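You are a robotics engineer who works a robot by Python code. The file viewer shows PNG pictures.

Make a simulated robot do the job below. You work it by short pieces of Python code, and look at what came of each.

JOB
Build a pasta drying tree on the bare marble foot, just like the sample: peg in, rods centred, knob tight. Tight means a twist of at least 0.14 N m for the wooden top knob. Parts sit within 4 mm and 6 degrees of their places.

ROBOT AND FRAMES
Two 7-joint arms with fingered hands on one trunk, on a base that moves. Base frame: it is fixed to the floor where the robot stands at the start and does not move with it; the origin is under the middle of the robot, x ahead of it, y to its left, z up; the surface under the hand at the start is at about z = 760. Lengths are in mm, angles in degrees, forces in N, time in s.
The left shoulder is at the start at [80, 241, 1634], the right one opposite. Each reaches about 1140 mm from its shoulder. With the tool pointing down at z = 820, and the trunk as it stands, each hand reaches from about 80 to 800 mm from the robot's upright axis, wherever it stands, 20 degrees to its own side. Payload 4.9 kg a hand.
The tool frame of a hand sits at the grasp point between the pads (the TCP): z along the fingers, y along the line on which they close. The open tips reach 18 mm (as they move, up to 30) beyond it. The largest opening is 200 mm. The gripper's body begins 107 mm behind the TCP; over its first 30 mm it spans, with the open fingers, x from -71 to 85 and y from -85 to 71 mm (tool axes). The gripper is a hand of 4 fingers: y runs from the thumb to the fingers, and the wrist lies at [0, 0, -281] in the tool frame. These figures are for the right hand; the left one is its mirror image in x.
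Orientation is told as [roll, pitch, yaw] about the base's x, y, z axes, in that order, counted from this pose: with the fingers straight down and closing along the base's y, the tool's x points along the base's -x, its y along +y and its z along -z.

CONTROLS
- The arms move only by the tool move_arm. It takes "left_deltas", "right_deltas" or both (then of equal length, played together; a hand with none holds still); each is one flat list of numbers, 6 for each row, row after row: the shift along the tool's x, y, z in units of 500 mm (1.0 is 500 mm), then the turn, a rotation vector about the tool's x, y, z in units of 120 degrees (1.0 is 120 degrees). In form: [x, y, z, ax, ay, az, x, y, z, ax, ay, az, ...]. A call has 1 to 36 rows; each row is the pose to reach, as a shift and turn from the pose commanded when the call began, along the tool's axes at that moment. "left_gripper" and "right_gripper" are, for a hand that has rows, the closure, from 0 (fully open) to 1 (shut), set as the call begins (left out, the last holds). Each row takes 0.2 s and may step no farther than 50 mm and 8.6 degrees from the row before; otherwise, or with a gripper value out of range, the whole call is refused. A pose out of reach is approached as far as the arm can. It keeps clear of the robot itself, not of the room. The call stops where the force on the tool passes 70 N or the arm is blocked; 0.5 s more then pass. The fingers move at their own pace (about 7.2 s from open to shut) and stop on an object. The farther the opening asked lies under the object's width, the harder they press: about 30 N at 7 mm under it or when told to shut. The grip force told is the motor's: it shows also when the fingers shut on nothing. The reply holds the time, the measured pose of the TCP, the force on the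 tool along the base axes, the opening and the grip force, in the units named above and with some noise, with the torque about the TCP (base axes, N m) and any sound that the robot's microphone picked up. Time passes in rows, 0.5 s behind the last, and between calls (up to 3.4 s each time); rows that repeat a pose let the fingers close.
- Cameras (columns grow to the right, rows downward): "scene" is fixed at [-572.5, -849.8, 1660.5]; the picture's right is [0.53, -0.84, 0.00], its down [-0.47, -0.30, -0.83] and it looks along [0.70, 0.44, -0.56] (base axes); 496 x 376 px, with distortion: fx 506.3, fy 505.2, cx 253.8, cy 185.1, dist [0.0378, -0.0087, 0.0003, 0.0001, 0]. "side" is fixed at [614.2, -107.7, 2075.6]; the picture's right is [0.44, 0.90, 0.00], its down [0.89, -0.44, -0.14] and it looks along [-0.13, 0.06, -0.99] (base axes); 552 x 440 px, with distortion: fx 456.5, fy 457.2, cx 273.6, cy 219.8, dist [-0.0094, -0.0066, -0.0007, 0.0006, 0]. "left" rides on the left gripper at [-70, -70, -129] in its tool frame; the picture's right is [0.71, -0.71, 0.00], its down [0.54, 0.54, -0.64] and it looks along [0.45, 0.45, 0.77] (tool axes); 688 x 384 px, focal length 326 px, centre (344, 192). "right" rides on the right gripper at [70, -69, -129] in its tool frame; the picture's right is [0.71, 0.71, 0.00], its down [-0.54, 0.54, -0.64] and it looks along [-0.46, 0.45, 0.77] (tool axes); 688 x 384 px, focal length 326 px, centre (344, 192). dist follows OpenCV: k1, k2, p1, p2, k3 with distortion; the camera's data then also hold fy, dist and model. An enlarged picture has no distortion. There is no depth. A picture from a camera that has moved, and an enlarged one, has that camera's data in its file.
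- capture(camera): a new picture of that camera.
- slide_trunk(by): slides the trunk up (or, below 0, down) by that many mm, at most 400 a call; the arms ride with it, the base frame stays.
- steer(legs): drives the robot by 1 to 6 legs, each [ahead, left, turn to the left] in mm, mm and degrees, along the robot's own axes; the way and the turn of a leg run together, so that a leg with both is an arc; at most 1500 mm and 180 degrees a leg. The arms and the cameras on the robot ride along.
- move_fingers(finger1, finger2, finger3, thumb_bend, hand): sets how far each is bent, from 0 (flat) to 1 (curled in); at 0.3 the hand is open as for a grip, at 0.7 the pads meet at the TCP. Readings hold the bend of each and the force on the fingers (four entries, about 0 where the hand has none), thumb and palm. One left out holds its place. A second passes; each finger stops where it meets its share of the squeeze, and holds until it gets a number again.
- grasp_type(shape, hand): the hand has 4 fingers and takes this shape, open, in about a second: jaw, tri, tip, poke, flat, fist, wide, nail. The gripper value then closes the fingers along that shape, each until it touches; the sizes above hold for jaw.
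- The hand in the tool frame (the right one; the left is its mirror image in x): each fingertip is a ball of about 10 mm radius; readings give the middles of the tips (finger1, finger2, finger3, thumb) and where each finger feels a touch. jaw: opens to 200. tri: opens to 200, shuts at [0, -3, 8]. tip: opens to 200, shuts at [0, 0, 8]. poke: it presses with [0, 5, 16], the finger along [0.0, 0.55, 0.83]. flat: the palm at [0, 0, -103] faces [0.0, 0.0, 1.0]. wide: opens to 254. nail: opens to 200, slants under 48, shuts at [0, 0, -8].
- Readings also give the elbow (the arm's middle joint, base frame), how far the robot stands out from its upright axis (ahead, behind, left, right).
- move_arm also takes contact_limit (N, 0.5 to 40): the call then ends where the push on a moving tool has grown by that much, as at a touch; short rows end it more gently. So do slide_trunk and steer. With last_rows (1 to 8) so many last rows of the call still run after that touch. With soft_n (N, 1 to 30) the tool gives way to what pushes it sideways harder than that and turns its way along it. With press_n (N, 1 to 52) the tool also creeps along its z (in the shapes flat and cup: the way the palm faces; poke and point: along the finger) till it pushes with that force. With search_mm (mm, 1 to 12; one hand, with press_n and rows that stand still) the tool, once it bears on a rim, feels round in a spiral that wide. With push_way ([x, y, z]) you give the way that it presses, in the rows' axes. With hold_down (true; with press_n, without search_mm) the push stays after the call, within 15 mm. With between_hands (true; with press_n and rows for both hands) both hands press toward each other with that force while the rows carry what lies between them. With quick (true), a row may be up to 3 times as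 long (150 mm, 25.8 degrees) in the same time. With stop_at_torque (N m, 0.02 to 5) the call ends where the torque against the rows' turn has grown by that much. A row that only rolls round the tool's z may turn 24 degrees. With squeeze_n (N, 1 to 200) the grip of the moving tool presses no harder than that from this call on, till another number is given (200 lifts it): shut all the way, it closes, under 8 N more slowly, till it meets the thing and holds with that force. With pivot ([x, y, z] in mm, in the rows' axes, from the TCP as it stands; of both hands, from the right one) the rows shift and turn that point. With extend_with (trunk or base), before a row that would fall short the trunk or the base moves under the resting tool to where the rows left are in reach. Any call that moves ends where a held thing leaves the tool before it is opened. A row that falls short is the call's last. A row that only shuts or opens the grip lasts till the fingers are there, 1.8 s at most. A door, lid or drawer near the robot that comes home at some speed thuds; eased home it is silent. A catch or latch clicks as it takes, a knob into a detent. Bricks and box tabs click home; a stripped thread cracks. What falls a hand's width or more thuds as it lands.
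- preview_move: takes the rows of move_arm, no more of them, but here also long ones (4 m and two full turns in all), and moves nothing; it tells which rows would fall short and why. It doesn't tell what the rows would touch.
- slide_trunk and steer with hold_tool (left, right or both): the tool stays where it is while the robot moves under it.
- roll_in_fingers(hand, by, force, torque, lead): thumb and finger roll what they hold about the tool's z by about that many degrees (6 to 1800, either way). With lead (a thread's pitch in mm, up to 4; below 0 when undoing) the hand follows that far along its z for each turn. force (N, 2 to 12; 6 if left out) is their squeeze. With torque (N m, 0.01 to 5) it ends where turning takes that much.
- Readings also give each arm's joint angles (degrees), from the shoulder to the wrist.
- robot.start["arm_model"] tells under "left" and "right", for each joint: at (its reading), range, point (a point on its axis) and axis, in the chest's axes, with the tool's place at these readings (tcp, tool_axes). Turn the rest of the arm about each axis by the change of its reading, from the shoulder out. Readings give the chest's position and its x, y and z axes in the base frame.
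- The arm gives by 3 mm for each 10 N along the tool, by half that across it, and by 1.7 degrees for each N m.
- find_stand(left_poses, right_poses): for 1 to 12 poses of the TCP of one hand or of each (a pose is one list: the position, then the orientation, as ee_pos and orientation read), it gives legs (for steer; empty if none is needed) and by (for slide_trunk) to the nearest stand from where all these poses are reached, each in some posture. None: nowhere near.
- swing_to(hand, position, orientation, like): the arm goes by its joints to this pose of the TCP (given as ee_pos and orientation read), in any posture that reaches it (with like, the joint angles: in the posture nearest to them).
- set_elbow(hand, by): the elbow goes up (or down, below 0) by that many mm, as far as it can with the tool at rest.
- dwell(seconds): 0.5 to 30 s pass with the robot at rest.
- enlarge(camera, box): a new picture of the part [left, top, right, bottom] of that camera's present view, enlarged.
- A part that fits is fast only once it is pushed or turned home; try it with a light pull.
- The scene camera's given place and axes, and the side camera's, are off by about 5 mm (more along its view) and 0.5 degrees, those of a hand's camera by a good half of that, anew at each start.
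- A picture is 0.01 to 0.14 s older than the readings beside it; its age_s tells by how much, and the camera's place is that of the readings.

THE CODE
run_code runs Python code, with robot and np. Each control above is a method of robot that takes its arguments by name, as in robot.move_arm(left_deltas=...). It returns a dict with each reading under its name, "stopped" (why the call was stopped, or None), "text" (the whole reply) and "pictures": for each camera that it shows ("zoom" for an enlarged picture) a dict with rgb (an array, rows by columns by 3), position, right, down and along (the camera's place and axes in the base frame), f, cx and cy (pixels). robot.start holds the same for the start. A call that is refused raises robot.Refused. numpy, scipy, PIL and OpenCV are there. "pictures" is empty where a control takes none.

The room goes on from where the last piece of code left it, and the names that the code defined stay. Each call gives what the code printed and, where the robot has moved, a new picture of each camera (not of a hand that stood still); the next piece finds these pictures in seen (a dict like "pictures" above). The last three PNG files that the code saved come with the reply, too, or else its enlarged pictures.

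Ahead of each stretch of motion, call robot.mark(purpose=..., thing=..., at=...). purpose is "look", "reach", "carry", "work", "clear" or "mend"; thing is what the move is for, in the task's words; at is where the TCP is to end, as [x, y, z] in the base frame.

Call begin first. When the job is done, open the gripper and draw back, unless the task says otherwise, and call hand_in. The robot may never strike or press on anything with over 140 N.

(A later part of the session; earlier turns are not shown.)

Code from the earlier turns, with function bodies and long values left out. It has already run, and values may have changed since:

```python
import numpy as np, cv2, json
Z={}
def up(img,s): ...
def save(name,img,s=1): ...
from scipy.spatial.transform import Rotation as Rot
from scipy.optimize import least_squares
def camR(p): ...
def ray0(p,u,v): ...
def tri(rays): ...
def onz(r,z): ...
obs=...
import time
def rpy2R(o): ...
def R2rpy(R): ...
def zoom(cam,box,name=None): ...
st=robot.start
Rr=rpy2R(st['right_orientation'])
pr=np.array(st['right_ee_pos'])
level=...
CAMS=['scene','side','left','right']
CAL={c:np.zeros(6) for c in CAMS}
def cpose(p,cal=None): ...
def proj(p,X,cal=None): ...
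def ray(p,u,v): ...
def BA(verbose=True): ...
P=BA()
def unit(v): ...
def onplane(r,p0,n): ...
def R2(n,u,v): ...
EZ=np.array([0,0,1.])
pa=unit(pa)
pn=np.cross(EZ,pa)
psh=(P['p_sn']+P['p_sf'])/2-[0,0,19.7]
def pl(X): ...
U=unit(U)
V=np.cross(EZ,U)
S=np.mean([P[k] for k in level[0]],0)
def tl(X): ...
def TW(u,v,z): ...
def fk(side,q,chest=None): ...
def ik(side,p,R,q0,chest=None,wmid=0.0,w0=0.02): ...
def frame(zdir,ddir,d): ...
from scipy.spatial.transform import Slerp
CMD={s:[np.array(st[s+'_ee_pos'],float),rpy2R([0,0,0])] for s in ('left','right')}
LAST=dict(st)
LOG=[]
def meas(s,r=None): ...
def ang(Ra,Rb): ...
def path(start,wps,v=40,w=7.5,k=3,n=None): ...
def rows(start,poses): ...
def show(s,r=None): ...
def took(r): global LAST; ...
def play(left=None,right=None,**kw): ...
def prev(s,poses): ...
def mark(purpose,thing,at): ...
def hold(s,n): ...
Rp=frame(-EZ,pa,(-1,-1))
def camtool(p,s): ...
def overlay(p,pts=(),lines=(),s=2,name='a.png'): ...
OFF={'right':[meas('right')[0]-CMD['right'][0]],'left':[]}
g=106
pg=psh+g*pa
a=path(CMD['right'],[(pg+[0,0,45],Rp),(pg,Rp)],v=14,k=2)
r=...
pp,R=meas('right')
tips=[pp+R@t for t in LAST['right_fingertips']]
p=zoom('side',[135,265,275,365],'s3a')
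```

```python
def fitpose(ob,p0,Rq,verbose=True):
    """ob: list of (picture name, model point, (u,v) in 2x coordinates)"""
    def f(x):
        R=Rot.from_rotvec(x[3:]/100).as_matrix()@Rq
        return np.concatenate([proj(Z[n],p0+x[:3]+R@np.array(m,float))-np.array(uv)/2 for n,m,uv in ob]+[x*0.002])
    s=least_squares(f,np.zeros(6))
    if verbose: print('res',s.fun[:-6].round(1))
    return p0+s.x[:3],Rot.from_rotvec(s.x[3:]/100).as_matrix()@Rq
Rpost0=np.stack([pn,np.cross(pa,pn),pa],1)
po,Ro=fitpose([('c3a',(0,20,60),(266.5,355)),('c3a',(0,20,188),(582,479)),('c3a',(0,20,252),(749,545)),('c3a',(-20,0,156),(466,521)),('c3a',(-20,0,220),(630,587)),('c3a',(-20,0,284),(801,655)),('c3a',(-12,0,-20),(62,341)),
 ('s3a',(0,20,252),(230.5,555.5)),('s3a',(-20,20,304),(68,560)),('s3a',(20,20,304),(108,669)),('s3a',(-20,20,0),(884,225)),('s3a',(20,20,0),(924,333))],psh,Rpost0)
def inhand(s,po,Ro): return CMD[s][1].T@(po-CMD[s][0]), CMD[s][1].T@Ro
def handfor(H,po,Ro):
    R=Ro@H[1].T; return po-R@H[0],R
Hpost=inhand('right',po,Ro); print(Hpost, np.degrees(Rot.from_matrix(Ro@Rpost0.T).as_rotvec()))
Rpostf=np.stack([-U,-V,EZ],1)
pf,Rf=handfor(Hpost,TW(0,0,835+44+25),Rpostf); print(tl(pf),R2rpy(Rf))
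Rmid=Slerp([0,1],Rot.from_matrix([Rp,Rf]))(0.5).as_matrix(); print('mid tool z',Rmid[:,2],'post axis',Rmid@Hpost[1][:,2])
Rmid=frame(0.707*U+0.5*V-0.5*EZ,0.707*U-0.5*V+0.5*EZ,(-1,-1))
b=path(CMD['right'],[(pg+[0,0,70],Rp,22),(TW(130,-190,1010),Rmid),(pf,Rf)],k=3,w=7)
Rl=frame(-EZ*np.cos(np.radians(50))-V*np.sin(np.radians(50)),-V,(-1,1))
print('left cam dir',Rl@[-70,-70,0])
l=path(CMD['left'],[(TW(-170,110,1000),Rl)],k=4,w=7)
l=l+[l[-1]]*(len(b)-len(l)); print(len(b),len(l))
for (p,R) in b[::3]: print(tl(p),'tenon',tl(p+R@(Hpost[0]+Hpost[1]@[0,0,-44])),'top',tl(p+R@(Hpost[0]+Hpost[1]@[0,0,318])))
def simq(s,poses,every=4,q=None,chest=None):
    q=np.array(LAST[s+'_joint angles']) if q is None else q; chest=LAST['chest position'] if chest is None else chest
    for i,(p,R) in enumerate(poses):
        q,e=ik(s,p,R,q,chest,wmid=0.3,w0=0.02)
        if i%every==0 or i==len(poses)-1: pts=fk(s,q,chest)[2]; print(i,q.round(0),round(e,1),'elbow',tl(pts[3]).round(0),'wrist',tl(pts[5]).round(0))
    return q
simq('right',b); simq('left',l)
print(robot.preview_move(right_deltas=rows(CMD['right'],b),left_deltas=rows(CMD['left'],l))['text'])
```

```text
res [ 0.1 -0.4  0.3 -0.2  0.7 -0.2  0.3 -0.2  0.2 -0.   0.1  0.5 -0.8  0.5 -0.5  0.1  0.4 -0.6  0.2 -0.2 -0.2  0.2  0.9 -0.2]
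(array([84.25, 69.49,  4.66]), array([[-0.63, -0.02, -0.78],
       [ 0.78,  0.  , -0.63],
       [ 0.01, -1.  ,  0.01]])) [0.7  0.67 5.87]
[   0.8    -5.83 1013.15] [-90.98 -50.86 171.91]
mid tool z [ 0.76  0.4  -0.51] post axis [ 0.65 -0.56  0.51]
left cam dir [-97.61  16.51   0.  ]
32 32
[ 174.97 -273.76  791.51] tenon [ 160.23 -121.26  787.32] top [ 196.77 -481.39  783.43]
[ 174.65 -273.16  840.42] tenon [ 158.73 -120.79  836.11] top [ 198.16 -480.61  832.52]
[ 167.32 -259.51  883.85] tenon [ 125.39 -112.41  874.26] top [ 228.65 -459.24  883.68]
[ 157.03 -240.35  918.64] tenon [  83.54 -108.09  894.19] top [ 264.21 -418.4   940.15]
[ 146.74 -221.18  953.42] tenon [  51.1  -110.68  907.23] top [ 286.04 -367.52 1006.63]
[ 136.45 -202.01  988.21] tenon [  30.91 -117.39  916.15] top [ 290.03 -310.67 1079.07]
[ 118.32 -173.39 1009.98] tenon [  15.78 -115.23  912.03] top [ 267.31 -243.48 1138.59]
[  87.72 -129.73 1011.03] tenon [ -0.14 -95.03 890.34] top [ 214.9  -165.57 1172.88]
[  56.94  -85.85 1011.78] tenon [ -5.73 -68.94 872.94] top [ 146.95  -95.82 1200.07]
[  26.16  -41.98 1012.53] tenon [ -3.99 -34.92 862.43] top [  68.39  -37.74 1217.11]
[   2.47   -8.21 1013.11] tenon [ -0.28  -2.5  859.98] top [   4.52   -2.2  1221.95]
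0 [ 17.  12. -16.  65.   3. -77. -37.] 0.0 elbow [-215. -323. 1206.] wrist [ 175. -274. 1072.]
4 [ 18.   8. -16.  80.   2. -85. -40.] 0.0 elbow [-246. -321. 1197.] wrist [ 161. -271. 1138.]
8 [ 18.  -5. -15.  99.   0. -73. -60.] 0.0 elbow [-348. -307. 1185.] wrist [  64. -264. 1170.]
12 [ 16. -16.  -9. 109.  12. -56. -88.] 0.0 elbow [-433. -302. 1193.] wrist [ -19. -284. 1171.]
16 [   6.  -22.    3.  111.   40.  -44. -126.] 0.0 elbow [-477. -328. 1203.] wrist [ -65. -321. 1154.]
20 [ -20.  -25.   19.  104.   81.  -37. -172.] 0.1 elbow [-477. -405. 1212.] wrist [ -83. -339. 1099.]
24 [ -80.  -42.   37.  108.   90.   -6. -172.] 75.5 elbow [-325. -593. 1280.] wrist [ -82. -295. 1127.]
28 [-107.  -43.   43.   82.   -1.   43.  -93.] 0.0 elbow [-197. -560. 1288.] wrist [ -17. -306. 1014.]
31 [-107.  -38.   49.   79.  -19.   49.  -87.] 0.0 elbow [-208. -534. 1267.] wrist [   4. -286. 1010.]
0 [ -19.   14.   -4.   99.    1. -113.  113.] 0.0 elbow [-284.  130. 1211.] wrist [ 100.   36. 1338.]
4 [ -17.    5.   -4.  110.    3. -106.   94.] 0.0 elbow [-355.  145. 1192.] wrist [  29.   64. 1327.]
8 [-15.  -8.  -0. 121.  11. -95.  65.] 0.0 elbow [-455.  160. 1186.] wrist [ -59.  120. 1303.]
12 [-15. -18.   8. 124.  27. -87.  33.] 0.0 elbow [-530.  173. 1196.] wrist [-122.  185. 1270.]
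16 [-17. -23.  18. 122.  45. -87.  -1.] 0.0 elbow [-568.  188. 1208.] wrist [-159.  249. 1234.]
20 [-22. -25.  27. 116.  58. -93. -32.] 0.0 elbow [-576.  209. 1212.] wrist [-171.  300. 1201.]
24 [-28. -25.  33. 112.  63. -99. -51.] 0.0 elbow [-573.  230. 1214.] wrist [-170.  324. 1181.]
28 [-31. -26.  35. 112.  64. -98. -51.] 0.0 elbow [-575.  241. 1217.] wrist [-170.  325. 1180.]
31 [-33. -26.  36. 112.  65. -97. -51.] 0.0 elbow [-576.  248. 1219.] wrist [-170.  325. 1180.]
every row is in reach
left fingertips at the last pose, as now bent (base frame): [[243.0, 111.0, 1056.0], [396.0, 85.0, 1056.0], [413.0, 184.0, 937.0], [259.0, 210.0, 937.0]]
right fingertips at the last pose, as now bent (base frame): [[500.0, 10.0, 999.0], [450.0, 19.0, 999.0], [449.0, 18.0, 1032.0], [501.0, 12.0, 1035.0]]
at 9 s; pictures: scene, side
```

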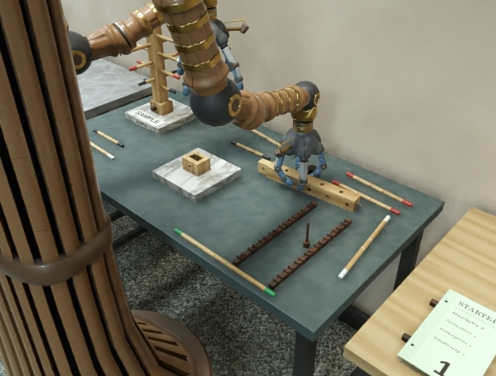

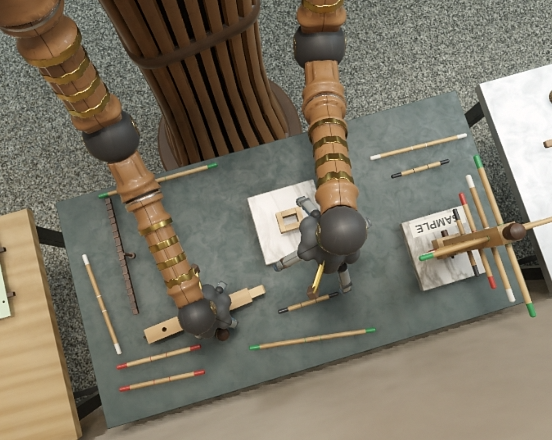

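```python
def Rax(a,deg): return Rot.from_rotvec(unit(a)*np.radians(deg)).as_matrix()
def swingtwist(Ra,Rb,sign=0):
    """R(t): tool z swings the short way while the hand rolls about it; sign forces the roll's direction"""
    ax=np.cross(Ra[:,2],Rb[:,2]); sw=np.degrees(np.arctan2(np.linalg.norm(ax),Ra[:,2]@Rb[:,2]))
    if sw<1e-3: ax=EZ
    M=(Rax(ax,sw)@Ra).T@Rb; tw=np.degrees(np.arctan2(M[1,0],M[0,0]))
    if sign and tw*sign<0: tw+=360*sign
    return (lambda t,t2=None: Rax(ax,sw*t)@Ra@Rax(EZ,tw*(t if t2 is None else t2))),sw,tw
Rt,sw,tw=swingtwist(Rp,Rf,+1); print(sw,tw)
p1=pg+[0,0,60]; pc=TW(150,-230,1040)
def bez(a,b,c,t): return (1-t)**2*a+2*t*(1-t)*b+t*t*c
b=path(CMD['right'],[(p1,Rp,20)]+[(bez(p1,pc,pf,t),Rt(t)) for t in np.linspace(0,1,13)[1:]],k=3,w=7.2)
l=path(CMD['left'],[(TW(-160,110,985),Rl)],k=4,w=7.5)
l=l+[l[-1]]*(len(b)-len(l)); print(len(b),len(l))
for (p,R),(pl_,_) in list(zip(b,l))[::3]: print(tl(p),'tenon',tl(p+R@(Hpost[0]+Hpost[1]@[0,0,-44])),'top',tl(p+R@(Hpost[0]+Hpost[1]@[0,0,318])),'left',tl(pl_))
simq('right',b)
print(robot.preview_move(right_deltas=rows(CMD['right'],b),left_deltas=rows(CMD['left'],l))['text'])
```

```text
90.61699718348937 185.04442214564884
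35 35
[ 174.97 -273.76  791.25] tenon [ 160.23 -121.26  787.06] top [ 196.77 -481.39  783.16] left [ 101.66   35.65 1056.95]
[ 174.65 -273.22  835.99] tenon [ 162.51 -120.46  833.09] top [ 192.9  -481.12  826.16] left [  77.2    42.6  1050.22]
[ 169.58 -264.67  878.45] tenon [ 196.53 -114.62  894.21] top [ 134.45 -467.59  843.24] left [  37.61   53.85 1039.34]
[ 160.9  -250.5   912.09] tenon [ 235.97 -121.42  946.6 ] top [  59.98 -423.16  851.62] left [  -1.97   65.09 1028.46]
[ 149.56 -232.47  941.05] tenon [ 264.41 -139.33  981.34] top [  -5.96 -354.39  873.21] left [ -41.55   76.34 1017.57]
[ 135.5  -210.5   965.22] tenon [ 277.32 -160.13  994.17] top [ -57.3  -272.34  913.65] left [ -81.13   87.59 1006.69]
[ 118.78 -184.66  984.71] tenon [ 271.71 -174.64  985.64] top [ -89.74 -189.74  972.51] left [-120.71   98.84  995.8 ]
[  99.41 -154.98  999.53] tenon [ 246.3  -174.66  960.47] top [-101.46 -117.87 1043.42] left [-153.48  108.15  986.79]
[  77.38 -121.43 1009.66] tenon [ 201.72 -154.92  926.56] top [ -93.3   -64.02 1115.62] left [-160.  110.  985.]
[  52.63  -83.94 1015.01] tenon [ 140.44 -114.18  893.09] top [ -68.67  -29.81 1176.28] left [-160.  110.  985.]
[  25.22  -42.58 1015.67] tenon [ 66.6  -56.05 868.71] top [ -33.07  -10.63 1213.75] left [-160.  110.  985.]
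[   2.44   -8.29 1013.35] tenon [  4.45  -3.79 860.17] top [  -2.22   -0.65 1222.09] left [-160.  110.  985.]
0 [ 17.  12. -16.  65.   3. -77. -37.] 0.0 elbow [-215. -323. 1206.] wrist [ 175. -274. 1072.]
4 [ 18.  10. -14.  77.   4. -86. -35.] 0.0 elbow [-232. -323. 1201.] wrist [ 175. -281. 1133.]
8 [ 19.   8. -10.  85.  15. -93. -15.] 0.0 elbow [-248. -327. 1197.] wrist [ 167. -323. 1174.]
12 [ 19.   6.  -6.  89.  27. -97.   8.] 0.0 elbow [-261. -328. 1194.] wrist [ 153. -358. 1192.]
16 [  20.    4.   -3.   92.   39. -100.   33.] 0.0 elbow [-278. -328. 1191.] wrist [ 134. -379. 1190.]
20 [ 20.   1.  -2.  92.  52. -99.  58.] 0.0 elbow [-300. -325. 1188.] wrist [ 111. -385. 1170.]
24 [ 20.  -2.  -3.  91.  64. -97.  81.] 0.0 elbow [-326. -320. 1186.] wrist [  82. -374. 1132.]
28 [ 19.  -6.  -5.  87.  75. -93. 102.] 0.0 elbow [-352. -314. 1185.] wrist [  49. -344. 1081.]
32 [ 17.  -8.  -9.  80.  88. -89. 119.] 0.0 elbow [-369. -309. 1185.] wrist [  12. -296. 1021.]
34 [ 17.  -8. -10.  79.  90. -88. 122.] 0.0 elbow [-371. -308. 1186.] wrist [   5. -286. 1010.]
right hand would fall short: row 33, 34, 35 (row 33: joint 3 at its end (1 is at the shoulder); short by 4.0 mm and 96.0 degrees; another posture of the arm reaches the last pose; with extend_with the robot looks for a place from which the rows are in reach)
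left fingertips at the last pose, as now bent (base frame): [[252.0, 109.0, 1041.0], [406.0, 83.0, 1041.0], [422.0, 182.0, 922.0], [269.0, 208.0, 922.0]]
right fingertips at the last pose, as now bent (base frame): [[500.0, 10.0, 999.0], [450.0, 19.0, 999.0], [449.0, 18.0, 1032.0], [501.0, 12.0, 1035.0]]
at 9 s; pictures: scene, side
```

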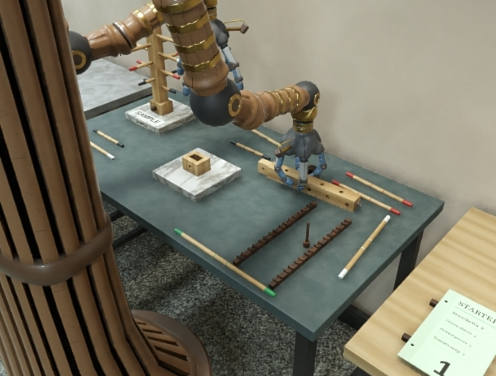

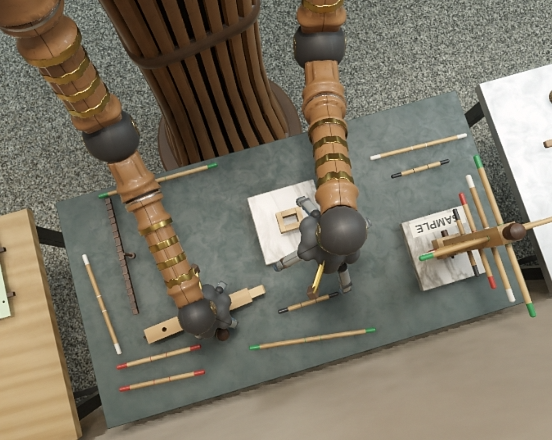

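```python
def rows(start,poses):
    p0,Ra=start; out=[]; last=np.zeros(3)
    for p,R in poses:
        rv=np.degrees(Rot.from_matrix(Ra.T@R).as_rotvec()); n=np.linalg.norm(rv)
        if n>1e-6:
            alt=rv*(n-360)/n
            if np.linalg.norm(alt-last)<np.linalg.norm(rv-last): rv=alt
        last=rv; out+= [float(x) for x in np.concatenate([Ra.T@(p-p0)/500,rv/120])]
    return out
print(robot.preview_move(right_deltas=rows(CMD['right'],b),left_deltas=rows(CMD['left'],l))['text'])
```

```text
every row is in reach
left fingertips at the last pose, as now bent (base frame): [[252.0, 109.0, 1041.0], [406.0, 83.0, 1041.0], [422.0, 182.0, 922.0], [269.0, 208.0, 922.0]]
right fingertips at the last pose, as now bent (base frame): [[500.0, 10.0, 999.0], [450.0, 19.0, 999.0], [449.0, 18.0, 1032.0], [501.0, 12.0, 1035.0]]
at 9 s; pictures: scene, side
```

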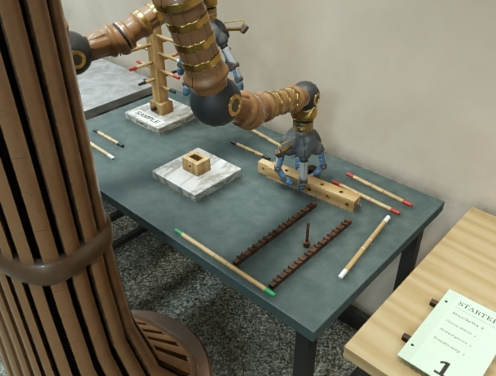

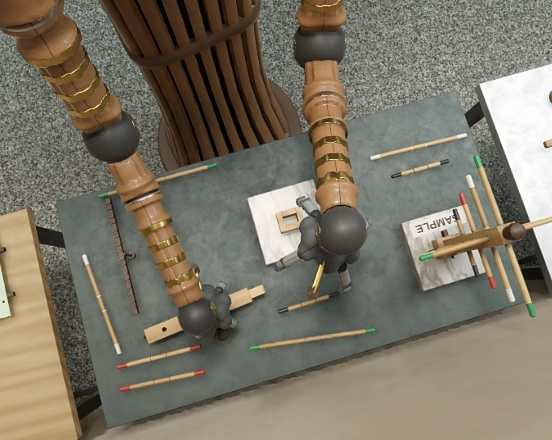

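```python
mark('carry','post',pf-[0,0,69])
r=play(right=b,left=l,left_gripper=0.7)
def zoomat(cam,X,half,name=None):
    """enlarge about a world point; half = half the width in mm"""
    base=dict(robot.capture(camera=cam)['pictures'][cam],cam=cam) if cam in('left','right') else dict(st['pictures'][cam],cam=cam)
    H,W=base['rgb'].shape[:2]; u,v=proj(base,X); o,R=cpose(base); hw=half*base['f']/((X-o)@R[:,2]); hw=min(max(hw,W/12),W/2); hh=hw*H/W
    u=np.clip(u,hw,W-hw); v=np.clip(v,hh,H-hh)
    return zoom(cam,[u-hw,v-hh,u+hw,v+hh],name)
def box(p0,R,lo,hi):
    c=lambda i,j,k:p0+R@np.array([(lo,hi)[i][0],(lo,hi)[j][1],(lo,hi)[k][2]],float)
    return [[c(0,0,k),c(1,0,k),c(1,1,k),c(0,1,k),c(0,0,k)] for k in (0,1)]+[[c(i,j,0),c(i,j,1)] for i in (0,1) for j in (0,1)]
def objpose(s,H): return CMD[s][0]+CMD[s][1]@H[0], CMD[s][1]@H[1]
po,Ro=objpose('right',Hpost)
p=zoomat('scene',TW(0,0,900),150,'c4a'); overlay(p)
p=zoomat('side',TW(0,0,900),100,'s4a'); overlay(p,name='b.png')
p=zoom('right',[0,0,688,384],'r4a'); overlay(p,name='c.png')
```

```text
left t=17.2 uvz [-159.44  110.43  987.  ] off cmd [0.63 0.33 2.  ] [-0.02 -0.12 -0.09] F [0.4, -0.3, -0.1] T [-0.01, 0.02, 0.02] w 60.7 gf 0.1
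   tips [[-39.9, 0.5, 8.8], [0.6, 39.2, 7.8], [40.8, -0.5, 8.4], [0.7, -39.7, 8.2]] ff [0.0, 0.1, 0.1, 0.1, 0.0, 0.0] q [-20.0, -21.6, 28.9, 109.6, 59.0, -103.1, -55.8] chest [3.4, 0.6, 1634.0]
   extra {'right_touch': [[26.0, -4.2, 10.8], [2.0, 27.4, 11.5], [-24.5, 7.6, 4.1], [-4.6, -25.9, 5.6]], "left joints allow a turn about the tool's z of": [120.0, -230.0], "right joints allow a turn about the tool's z of": [50.0, -290.0]}
right t=17.2 uvz [  -2.35   -6.41 1014.7 ] off cmd [-3.21 -0.05  1.55] [-0.12 -0.04 -0.17] F [0.0, 0.0, -4.4] T [-0.02, -0.03, -0.03] w 53.4 gf 30.0
   tips [[29.6, -8.6, 3.3], [-2.4, 31.9, 5.7], [-29.0, 12.9, 3.4], [0.1, -29.4, 5.6]] ff [35.4, 34.0, 31.9, 0.0, 29.4, 0.0] q [15.1, -8.8, -8.4, 79.7, 90.0, -87.7, 121.7] chest [3.4, 0.6, 1634.0]
   extra {'right_touch': [[26.0, -4.2, 10.8], [2.0, 27.4, 11.5], [-24.5, 7.6, 4.1], [-4.6, -25.9, 5.6]], "left joints allow a turn about the tool's z of": [120.0, -230.0], "right joints allow a turn about the tool's z of": [50.0, -290.0]}
at 17 s; pictures: scene, right, left, side, a.png, b.png, c.png
```

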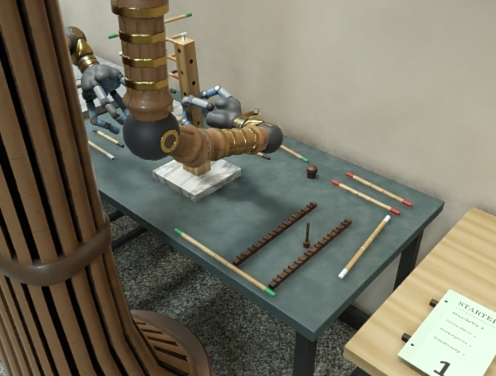

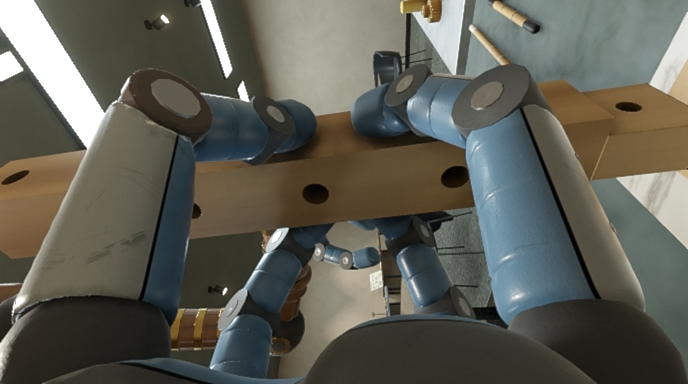

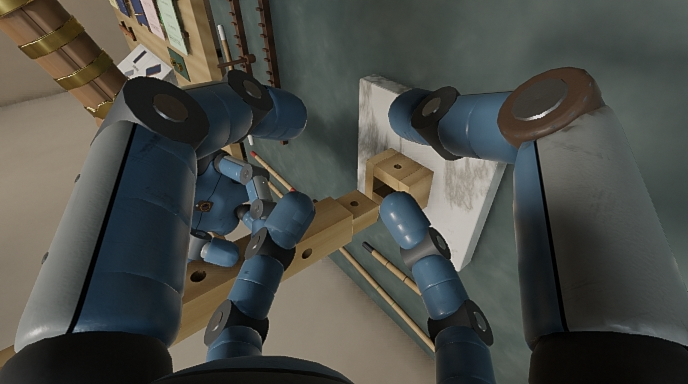

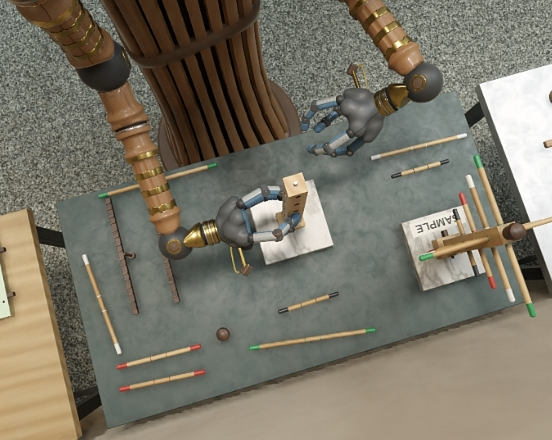

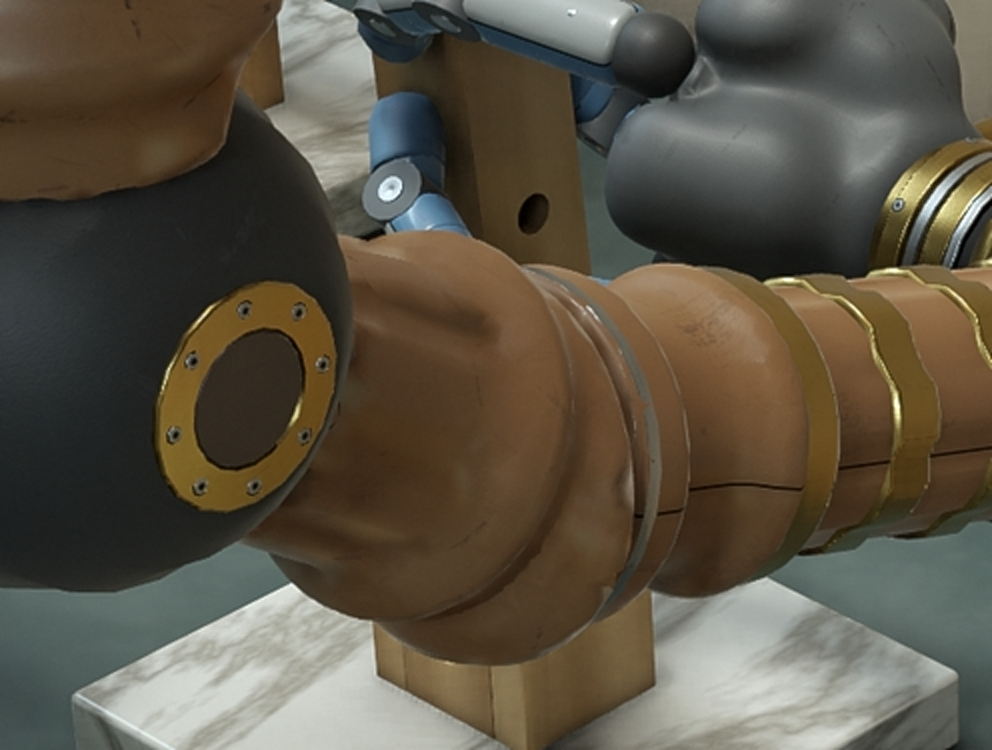

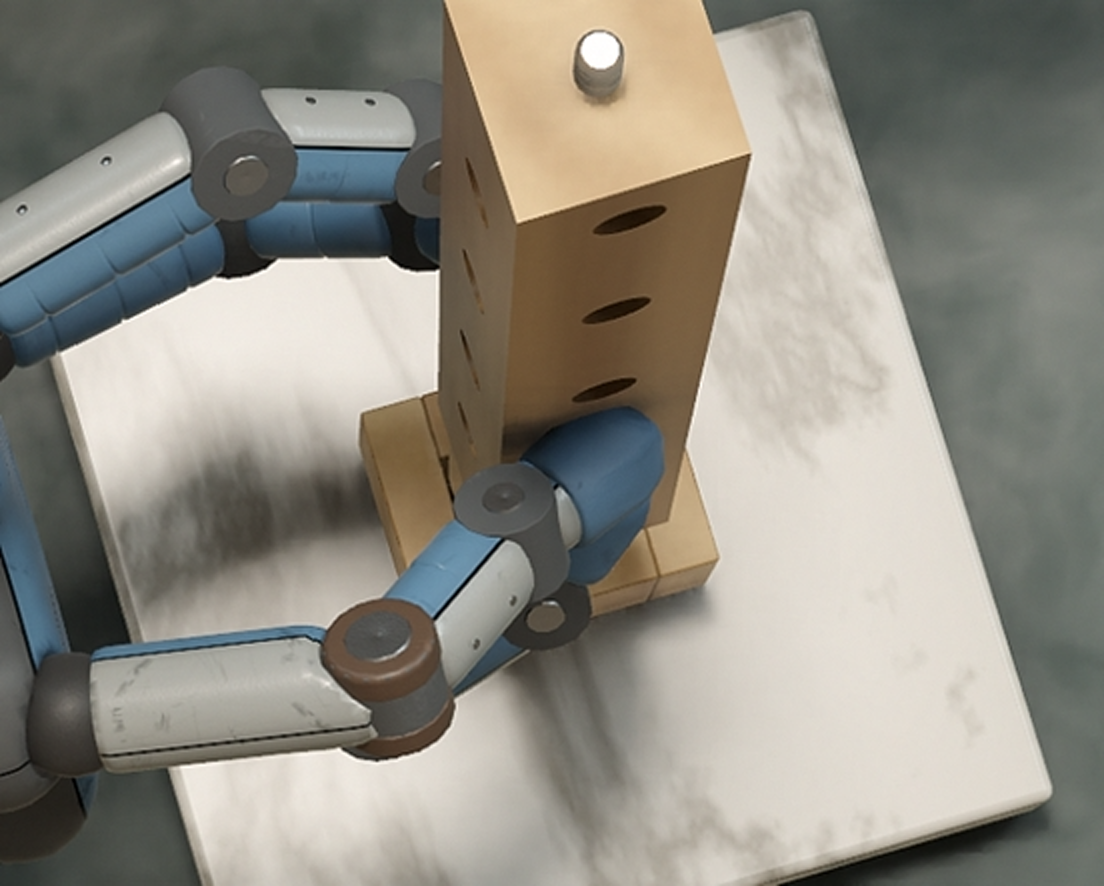

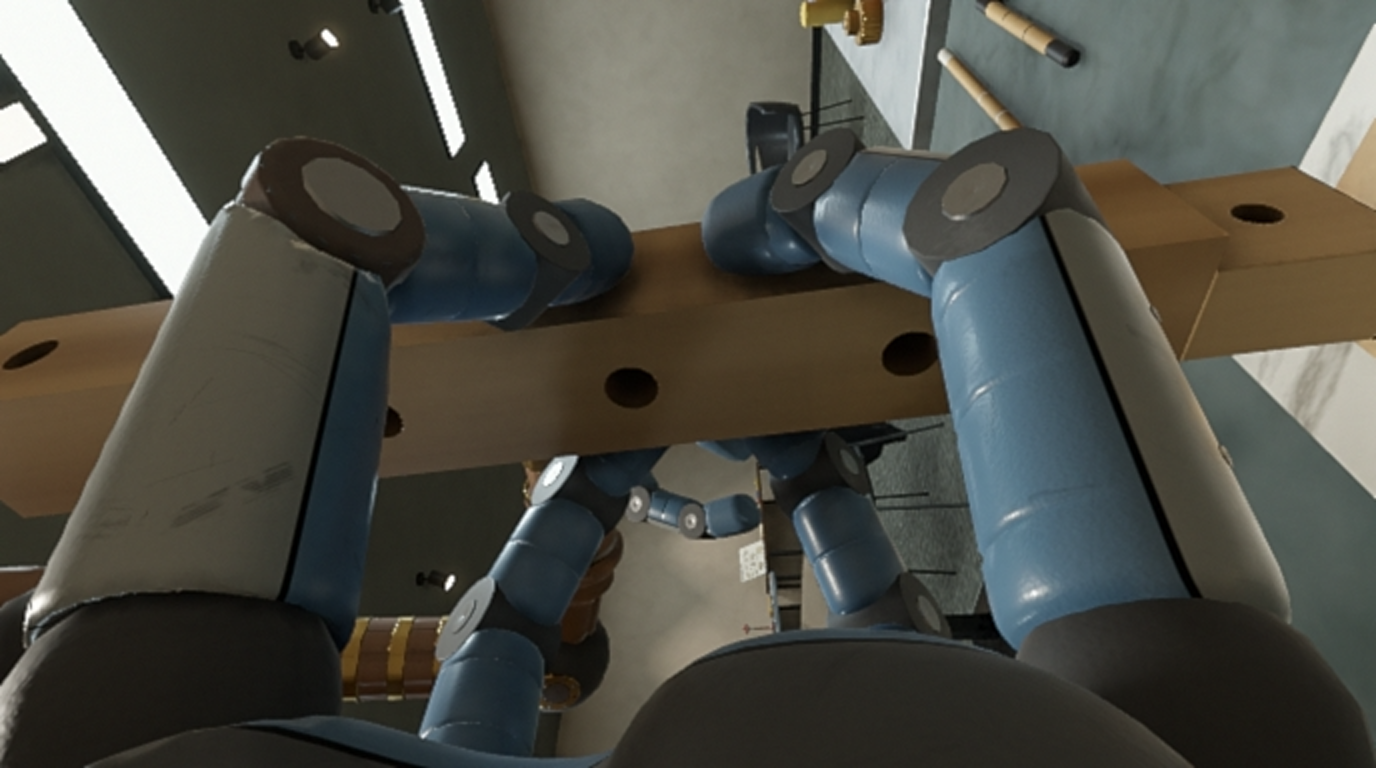

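```python
OFF['right'].append(np.array([-3.21,-.05,1.55])); OFF['left'].append(np.array([.63,.33,2.0]))
p=zoomat('scene',TW(0,0,1130),130,'c4b'); overlay(p)
p=zoom('left',[285,140,485,252],'l4a'); overlay(p,[P[k] for k in level[0]],name='b.png')
print(camtool(Z['r4a'],'right')[0],camtool(Z['l4a'],'left')[0])
```

```text
[  70.1   -69.25 -129.34] [ -69.93  -70.01 -131.07]
at 17 s; pictures: a.png, b.png
```

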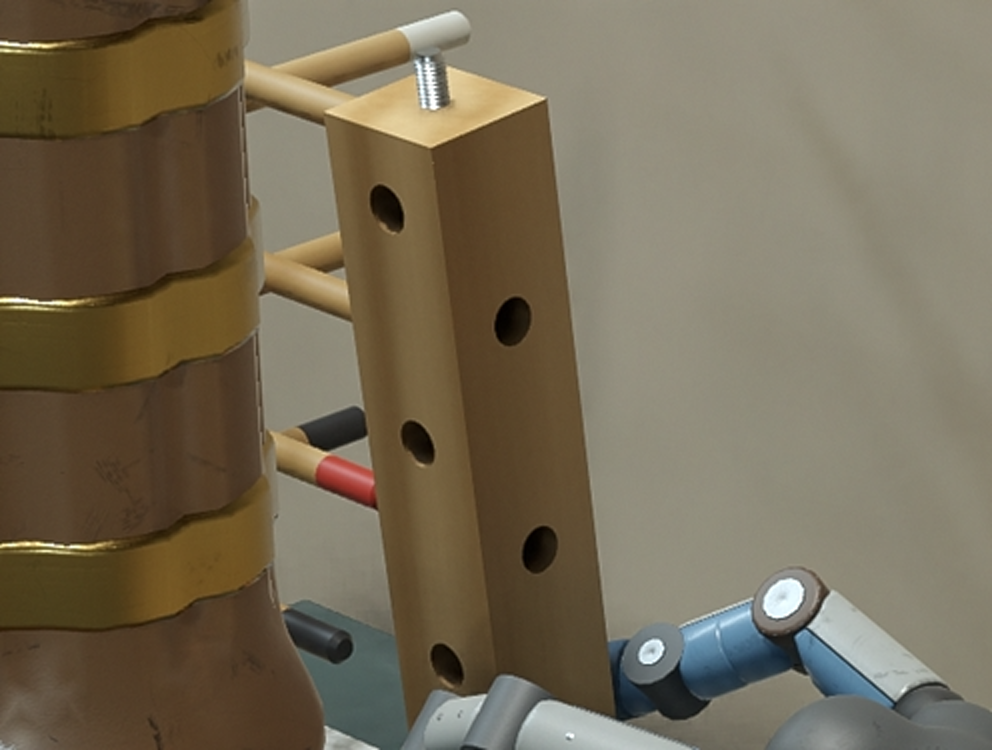

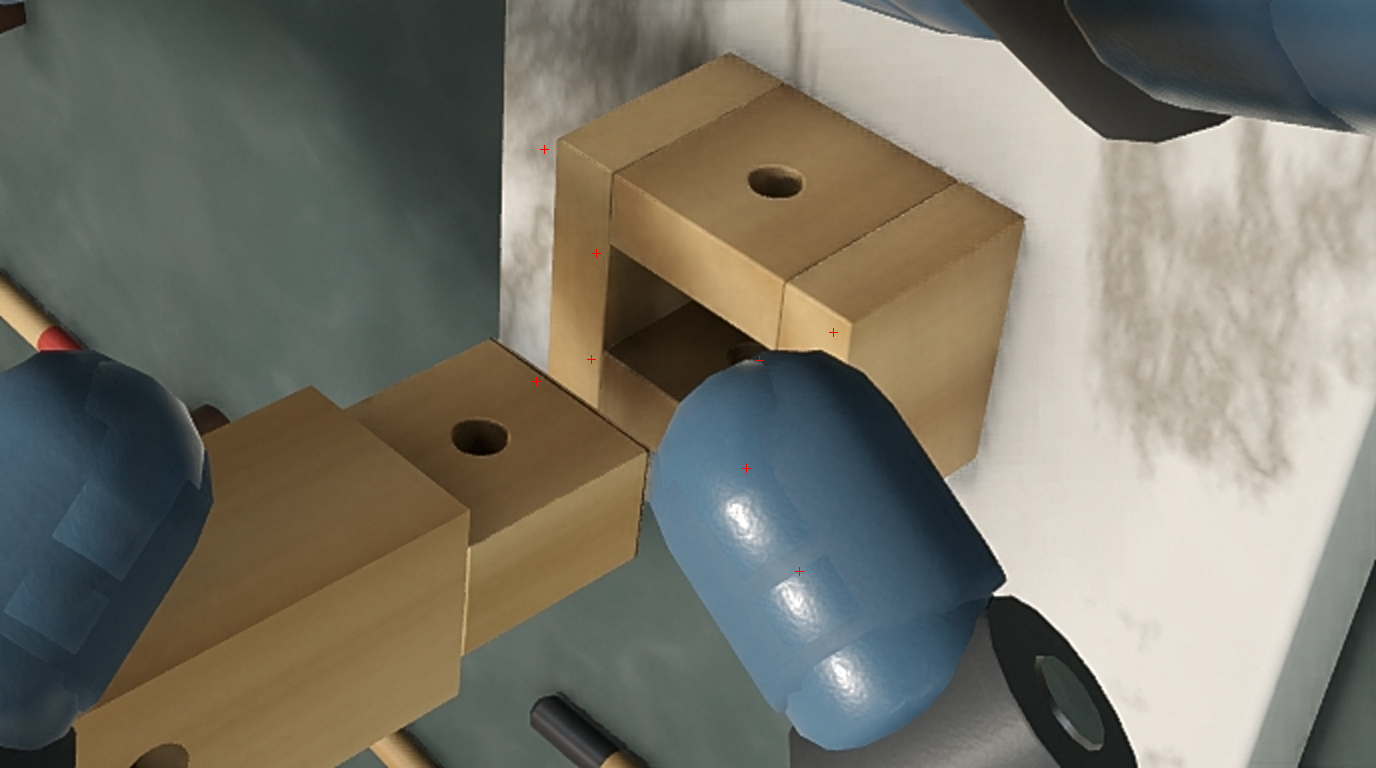

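```python
def rv2m(v):
    t=np.sqrt(v@v)
    if t<1e-12: return np.eye(3)
    k=v/t; K=np.array([[0,-k[2],k[1]],[k[2],0,-k[0]],[-k[1],k[0],0]]); return np.eye(3)+np.sin(t)*K+(1-np.cos(t))*K@K
def m2rv(R): return np.degrees(np.array([R[2,1]-R[1,2],R[0,2]-R[2,0],R[1,0]-R[0,1]])/2)
D2R=np.pi/180
MNT={'right':(np.array([70.3,-69.4,-129.]),Rot.from_matrix([Rr.T@camR(Z['r_post']),camtool(Z['r4a'],'right')[1],meas('right',LOG[0])[1].T@camR(Z['r2a']),meas('right',LOG[2])[1].T@camR(Z['r3a'])]).mean().as_matrix()),
     'left':(np.array([-70.2,-69.6,-129.3]),Rot.from_matrix([meas('left',st)[1].T@camR(Z['l_foot']),camtool(Z['l4a'],'left')[1]]).mean().as_matrix())}
BODY={}   # name -> [p,R]; hand stations are bodies too
STN={}
def addstn(key,s,r,pic,cmd):
    p,R=meas(s,r); Rc=camR(pic)@MNT[s][1].T; pc=pic['position']-Rc@MNT[s][0]
    STN[key]=dict(s=s,p=(p+pc)/2,R=Rot.from_matrix([R,Rc]).mean().as_matrix(),cp=cmd[0].copy(),cR=cmd[1].copy())
    BODY[key]=[(p+pc+cmd[0]+DEL[s])/3,STN[key]['R'].copy()]
DEL={'left':np.zeros(3),'right':np.zeros(3)}
addstn('R0','right',st,Z['r_post'],(pr,rpy2R([0,0,0]))); addstn('L0','left',st,Z['l_foot'],(np.array(st['left_ee_pos']),rpy2R([0,0,0])))
pg0=psh+140*pa; pg0[2]=856
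addstn('R1','right',LOG[0],Z['r2a'],(pg0,Rp)); addstn('R3','right',LOG[2],Z['r3a'],(pg,Rp))
addstn('R4','right',LAST,Z['r4a'],CMD['right']); addstn('L4','left',LAST,Z['l4a'],CMD['left'])
for k in Z:
    if k[:2]=='r_': Z[k]['stn']='R0'
    if k[:2]=='l_': Z[k]['stn']='L0'
for k,v in dict(r2a='R1',r2b='R1',r3a='R3',r4a='R4',l4a='L4').items(): Z[k]['stn']=v
def zoom(cam,box,name=None):
    p=robot.enlarge(camera=cam,box=[float(b) for b in box])['pictures']['zoom']; p['cam']=cam
    if cam in MNT:
        key=cam[0].upper()+str(len(LOG)); p['stn']=key
        if key not in STN: addstn(key,cam,LAST,p,CMD[cam])
    if name: Z[name]=p
    return p
def cpose(p,cal=None,body=None):
    c=(cal or CAL)[p['cam']]
    if 'stn' in p:
        pb,Rb=(body or BODY)[p['stn']]; o=pb+Rb@MNT[p['cam']][0]; R=Rb@MNT[p['cam']][1]
    else:
        if '_R' not in p: p['_R']=camR(p)
        R=p['_R']; o=np.array(p['position'],float)
    return o+R@c[:3], R@rv2m(c[3:6]*D2R)
def proj(p,X,cal=None,body=None):
    o,R=cpose(p,cal,body); x=(np.asarray(X,float)-o)@R
    a=x[...,0]/x[...,2]; b=x[...,1]/x[...,2]
    if 'dist' in p:
        k1,k2,p1,p2,k3=p['dist']; r2=a*a+b*b; g=1+k1*r2+k2*r2**2+k3*r2**3
        a,b=a*g+2*p1*a*b+p2*(r2+2*a*a), b*g+p1*(r2+2*b*b)+2*p2*a*b
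    return np.stack([p['f']*a+p['cx'],p.get('fy',p['f'])*b+p['cy']],-1)
BOBS=[]  # (body, picture, model point, uv2x, sigma px)
def addb(body,pic,lst,sig=0.6):
    for m,uv in lst: BOBS.append((body,pic,np.array(m,float),np.array(uv,float)/2,sig))
for k,m in dict(f1=(109.5,0,8),f2=(0,109.5,8),f3=(-109.5,0,8),th=(0,-110,8)).items():
    for c,uv in obs.pop(k).items(): addb('R0',c,[(m,uv)],1.2)
BODY['post0']=[psh.copy(),Rpost0.copy()]
for k,m in dict(p_tn=(-20,20,304),p_tf=(20,20,304),p_sn=(-20,20,0),p_sf=(20,20,0),h1=(0,20,60),h2=(0,20,124),h3=(0,20,188),h4=(0,20,252),p_tnb=(-20,-20,304)).items():
    for c,uv in obs.pop(k).items(): addb('post0',c,[(m if m[2]<300 else (m[0],m[1],305),uv)])
addb('post0','r2a',[((0,20,124),(709.5,387.5)),((-20,0,156),(549,250)),((0,20,188),(387.5,387)),((0,20,60),(1030,388.5))],1.0)
BODY['post3']=[pg+Rp@Hpost[0],Rp@Hpost[1]]
addb('post3','c3a',[((0,20,60),(266.5,355)),((0,20,188),(582,479)),((0,20,252),(749,545)),((-20,0,156),(466,521)),((-20,0,220),(630,587)),((-20,0,284),(801,655)),((-12,0,-20),(62,341))])
addb('post3','s3a',[((0,20,252),(230.5,555.5)),((-20,20,305),(68,560)),((20,20,305),(108,669)),((-20,20,0),(884,225)),((20,20,0),(924,333))])
addb('post3','r3a',[((0,20,124),(556.5,515)),((0,20,60),(1089,479))],1.0)
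BODY['post4']=list(objpose('right',Hpost))
addb('post4','c4b',[((20,0,284),(387,208.5)),((20,0,220),(417.5,442.5)),((20,0,156),(446.5,665)),((0,20,252),(512.5,321.5)),((0,20,188),(539.5,549.5)),((20,20,305),(431,148)),((20,-20,305),(324,111)),((-20,20,305),(547,98))])
addb('post4','c4a',[((0,20,60),(533.5,214))])
addb('post4','s4a',[((-20,0,284),(629.5,220.5)),((-20,0,220),(616,310)),((-20,0,156),(604,389.5)),((-20,20,305),(517,223)),((-20,-20,305),(751,152))])
addb('post4','l4a',[((12,0,-20),(479.5,437.5)),((20,20,0),(311,385)),((20,-20,0),(469,510)),((-20,-20,0),(458,694))],1.0)
addb('post4','r4a',[((0,20,124),(631.5,387.5)),((0,20,60),(909.5,353)),((-12,0,-20),(1257.5,213.5)),((-20,0,284),(31,354.5)),((-20,20,0),(1228,235)),((-20,-20,0),(1127,159))])
obs['sock_nr']['l4a']=(558,140); obs['sock_nl']['l4a']=(852,323); obs['in_nr']['l4a']=(610,244); obs['in_fr']['l4a']=(606,352)
obs['ph_n']={'c_foot':(414,334.5),'l4a':(775.5,181.5)}
obs['sock_nrb']={'c_foot':(499,446),'l4a':(727,53)}
obs['sock_nlb']={'c_foot':(343,362),'l4a':(1026,217)}
level=[level[0],level[2]]
def BA(verbose=True,new=()):
    names=list(obs); bn=sorted({b for b,*_ in BOBS}|{Z[c]['stn'] for c in ({c for _,c,*_ in BOBS}|{c for o in obs.values() for c in o}) if 'stn' in Z[c]})
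    X0=[P[k] if k in P else tri([R2(c,*uv) for c,uv in obs[k].items()])[0] for k in names]
    nb=len(bn); x0=np.concatenate([CAL[c] for c in CAMS]+[DEL['left'],DEL['right'],np.zeros(6*nb),np.ravel(X0)])
    G={}
    for i,k in enumerate(names):
        for c,uv in obs[k].items(): G.setdefault((None,c),[]).append((i,0,0,uv[0]/2,uv[1]/2,0.6 if c[1]=='_' else 0.9))
    for b,c,m,uv,s in BOBS: G.setdefault((b,c),[]).append((*m,*uv,s))
    G={k:np.array(v) for k,v in G.items()}; LV=[[names.index(k) for k in g] for g in level]
    def unpack(x):
        cal={c:x[6*i:6*i+6] for i,c in enumerate(CAMS)}; dl={'left':x[24:27],'right':x[27:30]}
        body={b:[BODY[b][0]+x[30+6*i:33+6*i],rv2m(x[33+6*i:36+6*i]*D2R)@BODY[b][1]] for i,b in enumerate(bn)}
        return cal,dl,body,x[30+6*nb:].reshape(-1,3)
    def f(x,det=False):
        cal,dl,body,X=unpack(x); res=[];D={}
        for (b,c),a in G.items():
            W=X[a[:,0].astype(int)] if b is None else body[b][0]+a[:,:3]@body[b][1].T
            e=proj(Z[c],W,cal,body)-a[:,3:5]; res.append((e/a[:,5:6]).ravel())
            if det: D[b,c]=e
        for c in CAMS: res.append(cal[c]/(np.array([5,5,8,.5,.5,.5]) if c in('scene','side') else np.array([2.5,2.5,4,.3,.3,.3])))
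        for b in bn:
            if b in STN:
                s=STN[b]; res+=[(body[b][0]-s['p'])/0.7,m2rv(body[b][1]@s['R'].T)/0.07,(body[b][0]-s['cp']-dl[s['s']])/(1.2 if b[1:]!='0' else 3)]
        res+=[dl['left']/1.5,dl['right']/1.5,np.array([body['post0'][1][2,0],body['post0'][1][2,2]])/0.0005]
        for g in LV: z=X[g,2]; res.append((z-z.mean())/0.2)
        res.append([(X[LV[1],2].mean()+14-body['post0'][0][2])/0.2])
        return D if det else np.concatenate(res)
    s=least_squares(f,x0,loss='soft_l1',f_scale=2.0,max_nfev=15)
    cal,dl,body,X=unpack(s.x); CAL.update({k:v.copy() for k,v in cal.items()}); DEL.update(dl); BODY.update(body); P.update({k:X[i] for i,k in enumerate(names)})
    if verbose:
        sd=np.sqrt(np.diag(np.linalg.inv(s.jac.T@s.jac+1e-9*np.eye(len(x0)))))
        for i,c in enumerate(CAMS): print(c,CAL[c],'+-',sd[6*i:6*i+6])
        print(DEL)
        print({f'{b}/{c}':round(float(np.abs(e).max()),1) for (b,c),e in f(s.x,True).items() if np.abs(e).max()>1.0})
        for b in bn:
            if b in STN: print(b,'-read',BODY[b][0]-STN[b]['p'],m2rv(BODY[b][1]@STN[b]['R'].T),'-cmd',BODY[b][0]-STN[b]['cp'],m2rv(BODY[b][1]@STN[b]['cR'].T))
t0=time.time(); BA(); print(time.time()-t0)
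def setframe():
    global S,U,V,TR
    U=unit(P['sock_fr']+P['sock_fl']-P['sock_nr']-P['sock_nl']+P['m_fr']-P['m_nr']+np.cross(P['m_nl']-P['m_nr'],EZ)); U[2]=0;U=unit(U);V=np.cross(EZ,U)
    S=np.mean([P[k] for k in level[0]],0); TR=np.stack([U,V,EZ],1); print('S',S,np.degrees(np.arctan2(U[1],U[0])),'table',BODY['post0'][0][2]-20)
setframe(); Rpostf=np.stack([-U,-V,EZ],1)
po,Ro=BODY['post4']; print('tenon end',tl(po+Ro@[0,0,-44]),'shoulder',tl(po),'tilt uvz',m2rv(Ro@Rpostf.T)@TR)
print({k:tl(P[k]) for k in ['ph_n','sock_nrb','sock_nlb','pegtip']})
```

```text
scene [ 3.83  2.04  1.4  -0.35  0.24 -0.12] +- [2.08 2.12 0.98 0.08 0.08 0.06]
side [ 0.49  5.67 -2.94  0.11  0.19 -0.25] +- [1.62 1.61 0.95 0.08 0.08 0.08]
left [ 0.57 -2.06  5.18  0.03 -0.47  0.27] +- [0.98 0.99 0.9  0.12 0.13 0.11]
right [-0.31  2.81 -0.49  0.14  0.26  0.05] +- [0.65 0.69 0.48 0.12 0.09 0.1 ]
{'left': array([0.26, 0.11, 0.48]), 'right': array([-0.74,  0.01,  0.22])}
{'None/s_foot': 1.1, 'None/l_foot': 2.1, 'None/l4a': 3.3, 'None/l_rods': 1.3, 'None/c_rodsL': 1.0, 'None/s_samp': 1.1, 'None/c_samp2': 1.6, 'R0/c_hand': 1.5, 'R0/s_hand': 2.0, 'post0/c_post': 1.7, 'post0/s_post': 1.3, 'post0/r2a': 2.3, 'post3/c3a': 1.2, 'post3/s3a': 1.0, 'post3/r3a': 1.9, 'post4/c4b': 20.0, 'post4/c4a': 4.8, 'post4/s4a': 40.9, 'post4/l4a': 7.9, 'post4/r4a': 20.1}
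L0 -read [ 0.06 -0.58 -0.23] [-0.06  0.01  0.02] -cmd [0.82 0.03 0.24] [0.1  0.08 0.05]
L4 -read [ 0.47 -0.64 -0.17] [-0.05 -0.03 -0.01] -cmd [0.96 0.39 2.17] [-0.08 -0.11 -0.18]
R0 -read [0.01 0.28 0.22] [0.02 0.   0.05] -cmd [-0.62 -0.35  0.04] [ 0.09  0.06 -0.03]
R1 -read [ 0.44 -1.09 -0.27] [-0.01 -0.   -0.  ] -cmd [-1.75  1.06  1.01] [0.01 0.04 0.09]
R3 -read [-0.76 -0.19 -0.48] [-0. -0.  0.] -cmd [ 0.04 -0.11 -0.05] [-0.06 -0.07  0.22]
R4 -read [ 0.51 -0.67 -1.4 ] [-0.01  0.04 -0.01] -cmd [-2.89 -0.89  0.14] [-0.14 -0.01 -0.16]
2.102978229522705
S [478.07  16.1  834.18] -9.678260881249523 table 759.7293396398898
tenon end [  8.03  -1.97 858.15] shoulder [  5.18  -1.93 902.06] tilt uvz [-0.08 -3.71  0.66]
{'ph_n': array([-27.73,   0.02, 814.91]), 'sock_nrb': array([-27.54, -34.72, 790.83]), 'sock_nlb': array([-27.43,  34.74, 789.96]), 'pegtip': array([ -33.75, -460.35,  841.94])}
at 17 s; pictures: none, as the robot has not moved
```

```python
def initbody(b,verbose=False):
    BODY[b]=list(fitpose([(c,m,uv*2) for bb,c,m,uv,s in BOBS if bb==b],*BODY[b],verbose=verbose))
for o in BOBS:
    if o[0].startswith('post') and o[2][2]==305: o[2][2]=304.8
initbody('post4',True); BA(False); BA()
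setframe(); Rpostf=np.stack([-U,-V,EZ],1)
po,Ro=BODY['post4']; print('tenon end',tl(po+Ro@[0,0,-44]),'shoulder',tl(po),'tilt uvz',m2rv(Ro@Rpostf.T)@TR)
print({k:tl(P[k]) for k in ['ph_n','sock_nrb','sock_nlb','pegtip']})
overlay(Z['l4a'],[P[k] for k in level[0]],box(po,Ro,(-12,-19.5,-40),(12,19.5,0))+box(po,Ro,(-20,-20,0),(20,20,100)))
```

```text
res [-0.  -0.1  0.5  0.5  0.9  0.4  0.4 -0.6  0.7 -0.3 -0.3 -0.5 -0.5  0.2  0.  -0.4  1.1 -0.1  0.1 -0.5 -0.2  0.7 -0.4  1.3 -0.1 -0.4  0.7 -0.2  0.2 -0.6  0.4
  0.2  1.   0.4  0.8 -0.2 -0.6  0.9 -0.3  1.  -0.7 -0.1  0.4  0.8  0.4  0.4 -1.1 -0.1]
scene [ 3.03  0.75 -0.64 -0.38  0.25 -0.12] +- [2.03 2.04 0.97 0.08 0.08 0.06]
side [-0.74  3.72 -4.66  0.04  0.28 -0.26] +- [1.54 1.52 0.9  0.07 0.07 0.08]
left [-0.04 -0.92  4.57  0.13 -0.41  0.29] +- [0.96 0.94 0.87 0.11 0.12 0.11]
right [-0.31  2.89 -0.06  0.13  0.24 -0.02] +- [0.62 0.68 0.45 0.12 0.09 0.09]
{'left': array([0.48, 0.56, 1.15]), 'right': array([-1.31,  0.42,  0.71])}
{'None/s_foot': 1.0, 'None/c_samp1': 1.0, 'None/c_samp2': 1.9, 'R0/c_hand': 1.6, 'R0/s_hand': 2.0}
L0 -read [ 0.22 -0.12 -0.13] [-0.   -0.01 -0.02] -cmd [0.98 0.49 0.34] [0.16 0.06 0.01]
L4 -read [ 0.22 -0.1  -0.33] [-0.   -0.01 -0.  ] -cmd [0.71 0.93 2.01] [-0.03 -0.08 -0.18]
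R0 -read [-0.06  0.39  0.8 ] [0.01 0.02 0.02] -cmd [-0.68 -0.24  0.63] [ 0.08  0.08 -0.06]
R1 -read [ 0.42 -0.6  -0.06] [ 0.   -0.   -0.01] -cmd [-1.77  1.55  1.22] [0.01 0.04 0.08]
R3 -read [-0.76  0.31 -0.23] [-0. -0. -0.] -cmd [0.03 0.4  0.19] [-0.06 -0.07  0.22]
R4 -read [-0.03 -0.02 -0.37] [ 0.02 -0.   -0.  ] -cmd [-3.44 -0.25  1.17] [-0.11 -0.05 -0.15]
S [478.09  16.98 834.38] -9.642382115575776 table 759.6149710335168
tenon end [  6.94  -1.31 859.02] shoulder [  4.17  -1.41 902.93] tilt uvz [ 0.11 -3.6   0.66]
{'ph_n': array([-27.95,  -0.03, 814.93]), 'sock_nrb': array([-27.82, -34.84, 790.71]), 'sock_nlb': array([-27.64,  34.76, 790.01]), 'pegtip': array([ -33.91, -460.76,  842.08])}
at 17 s; pictures: a.png
```

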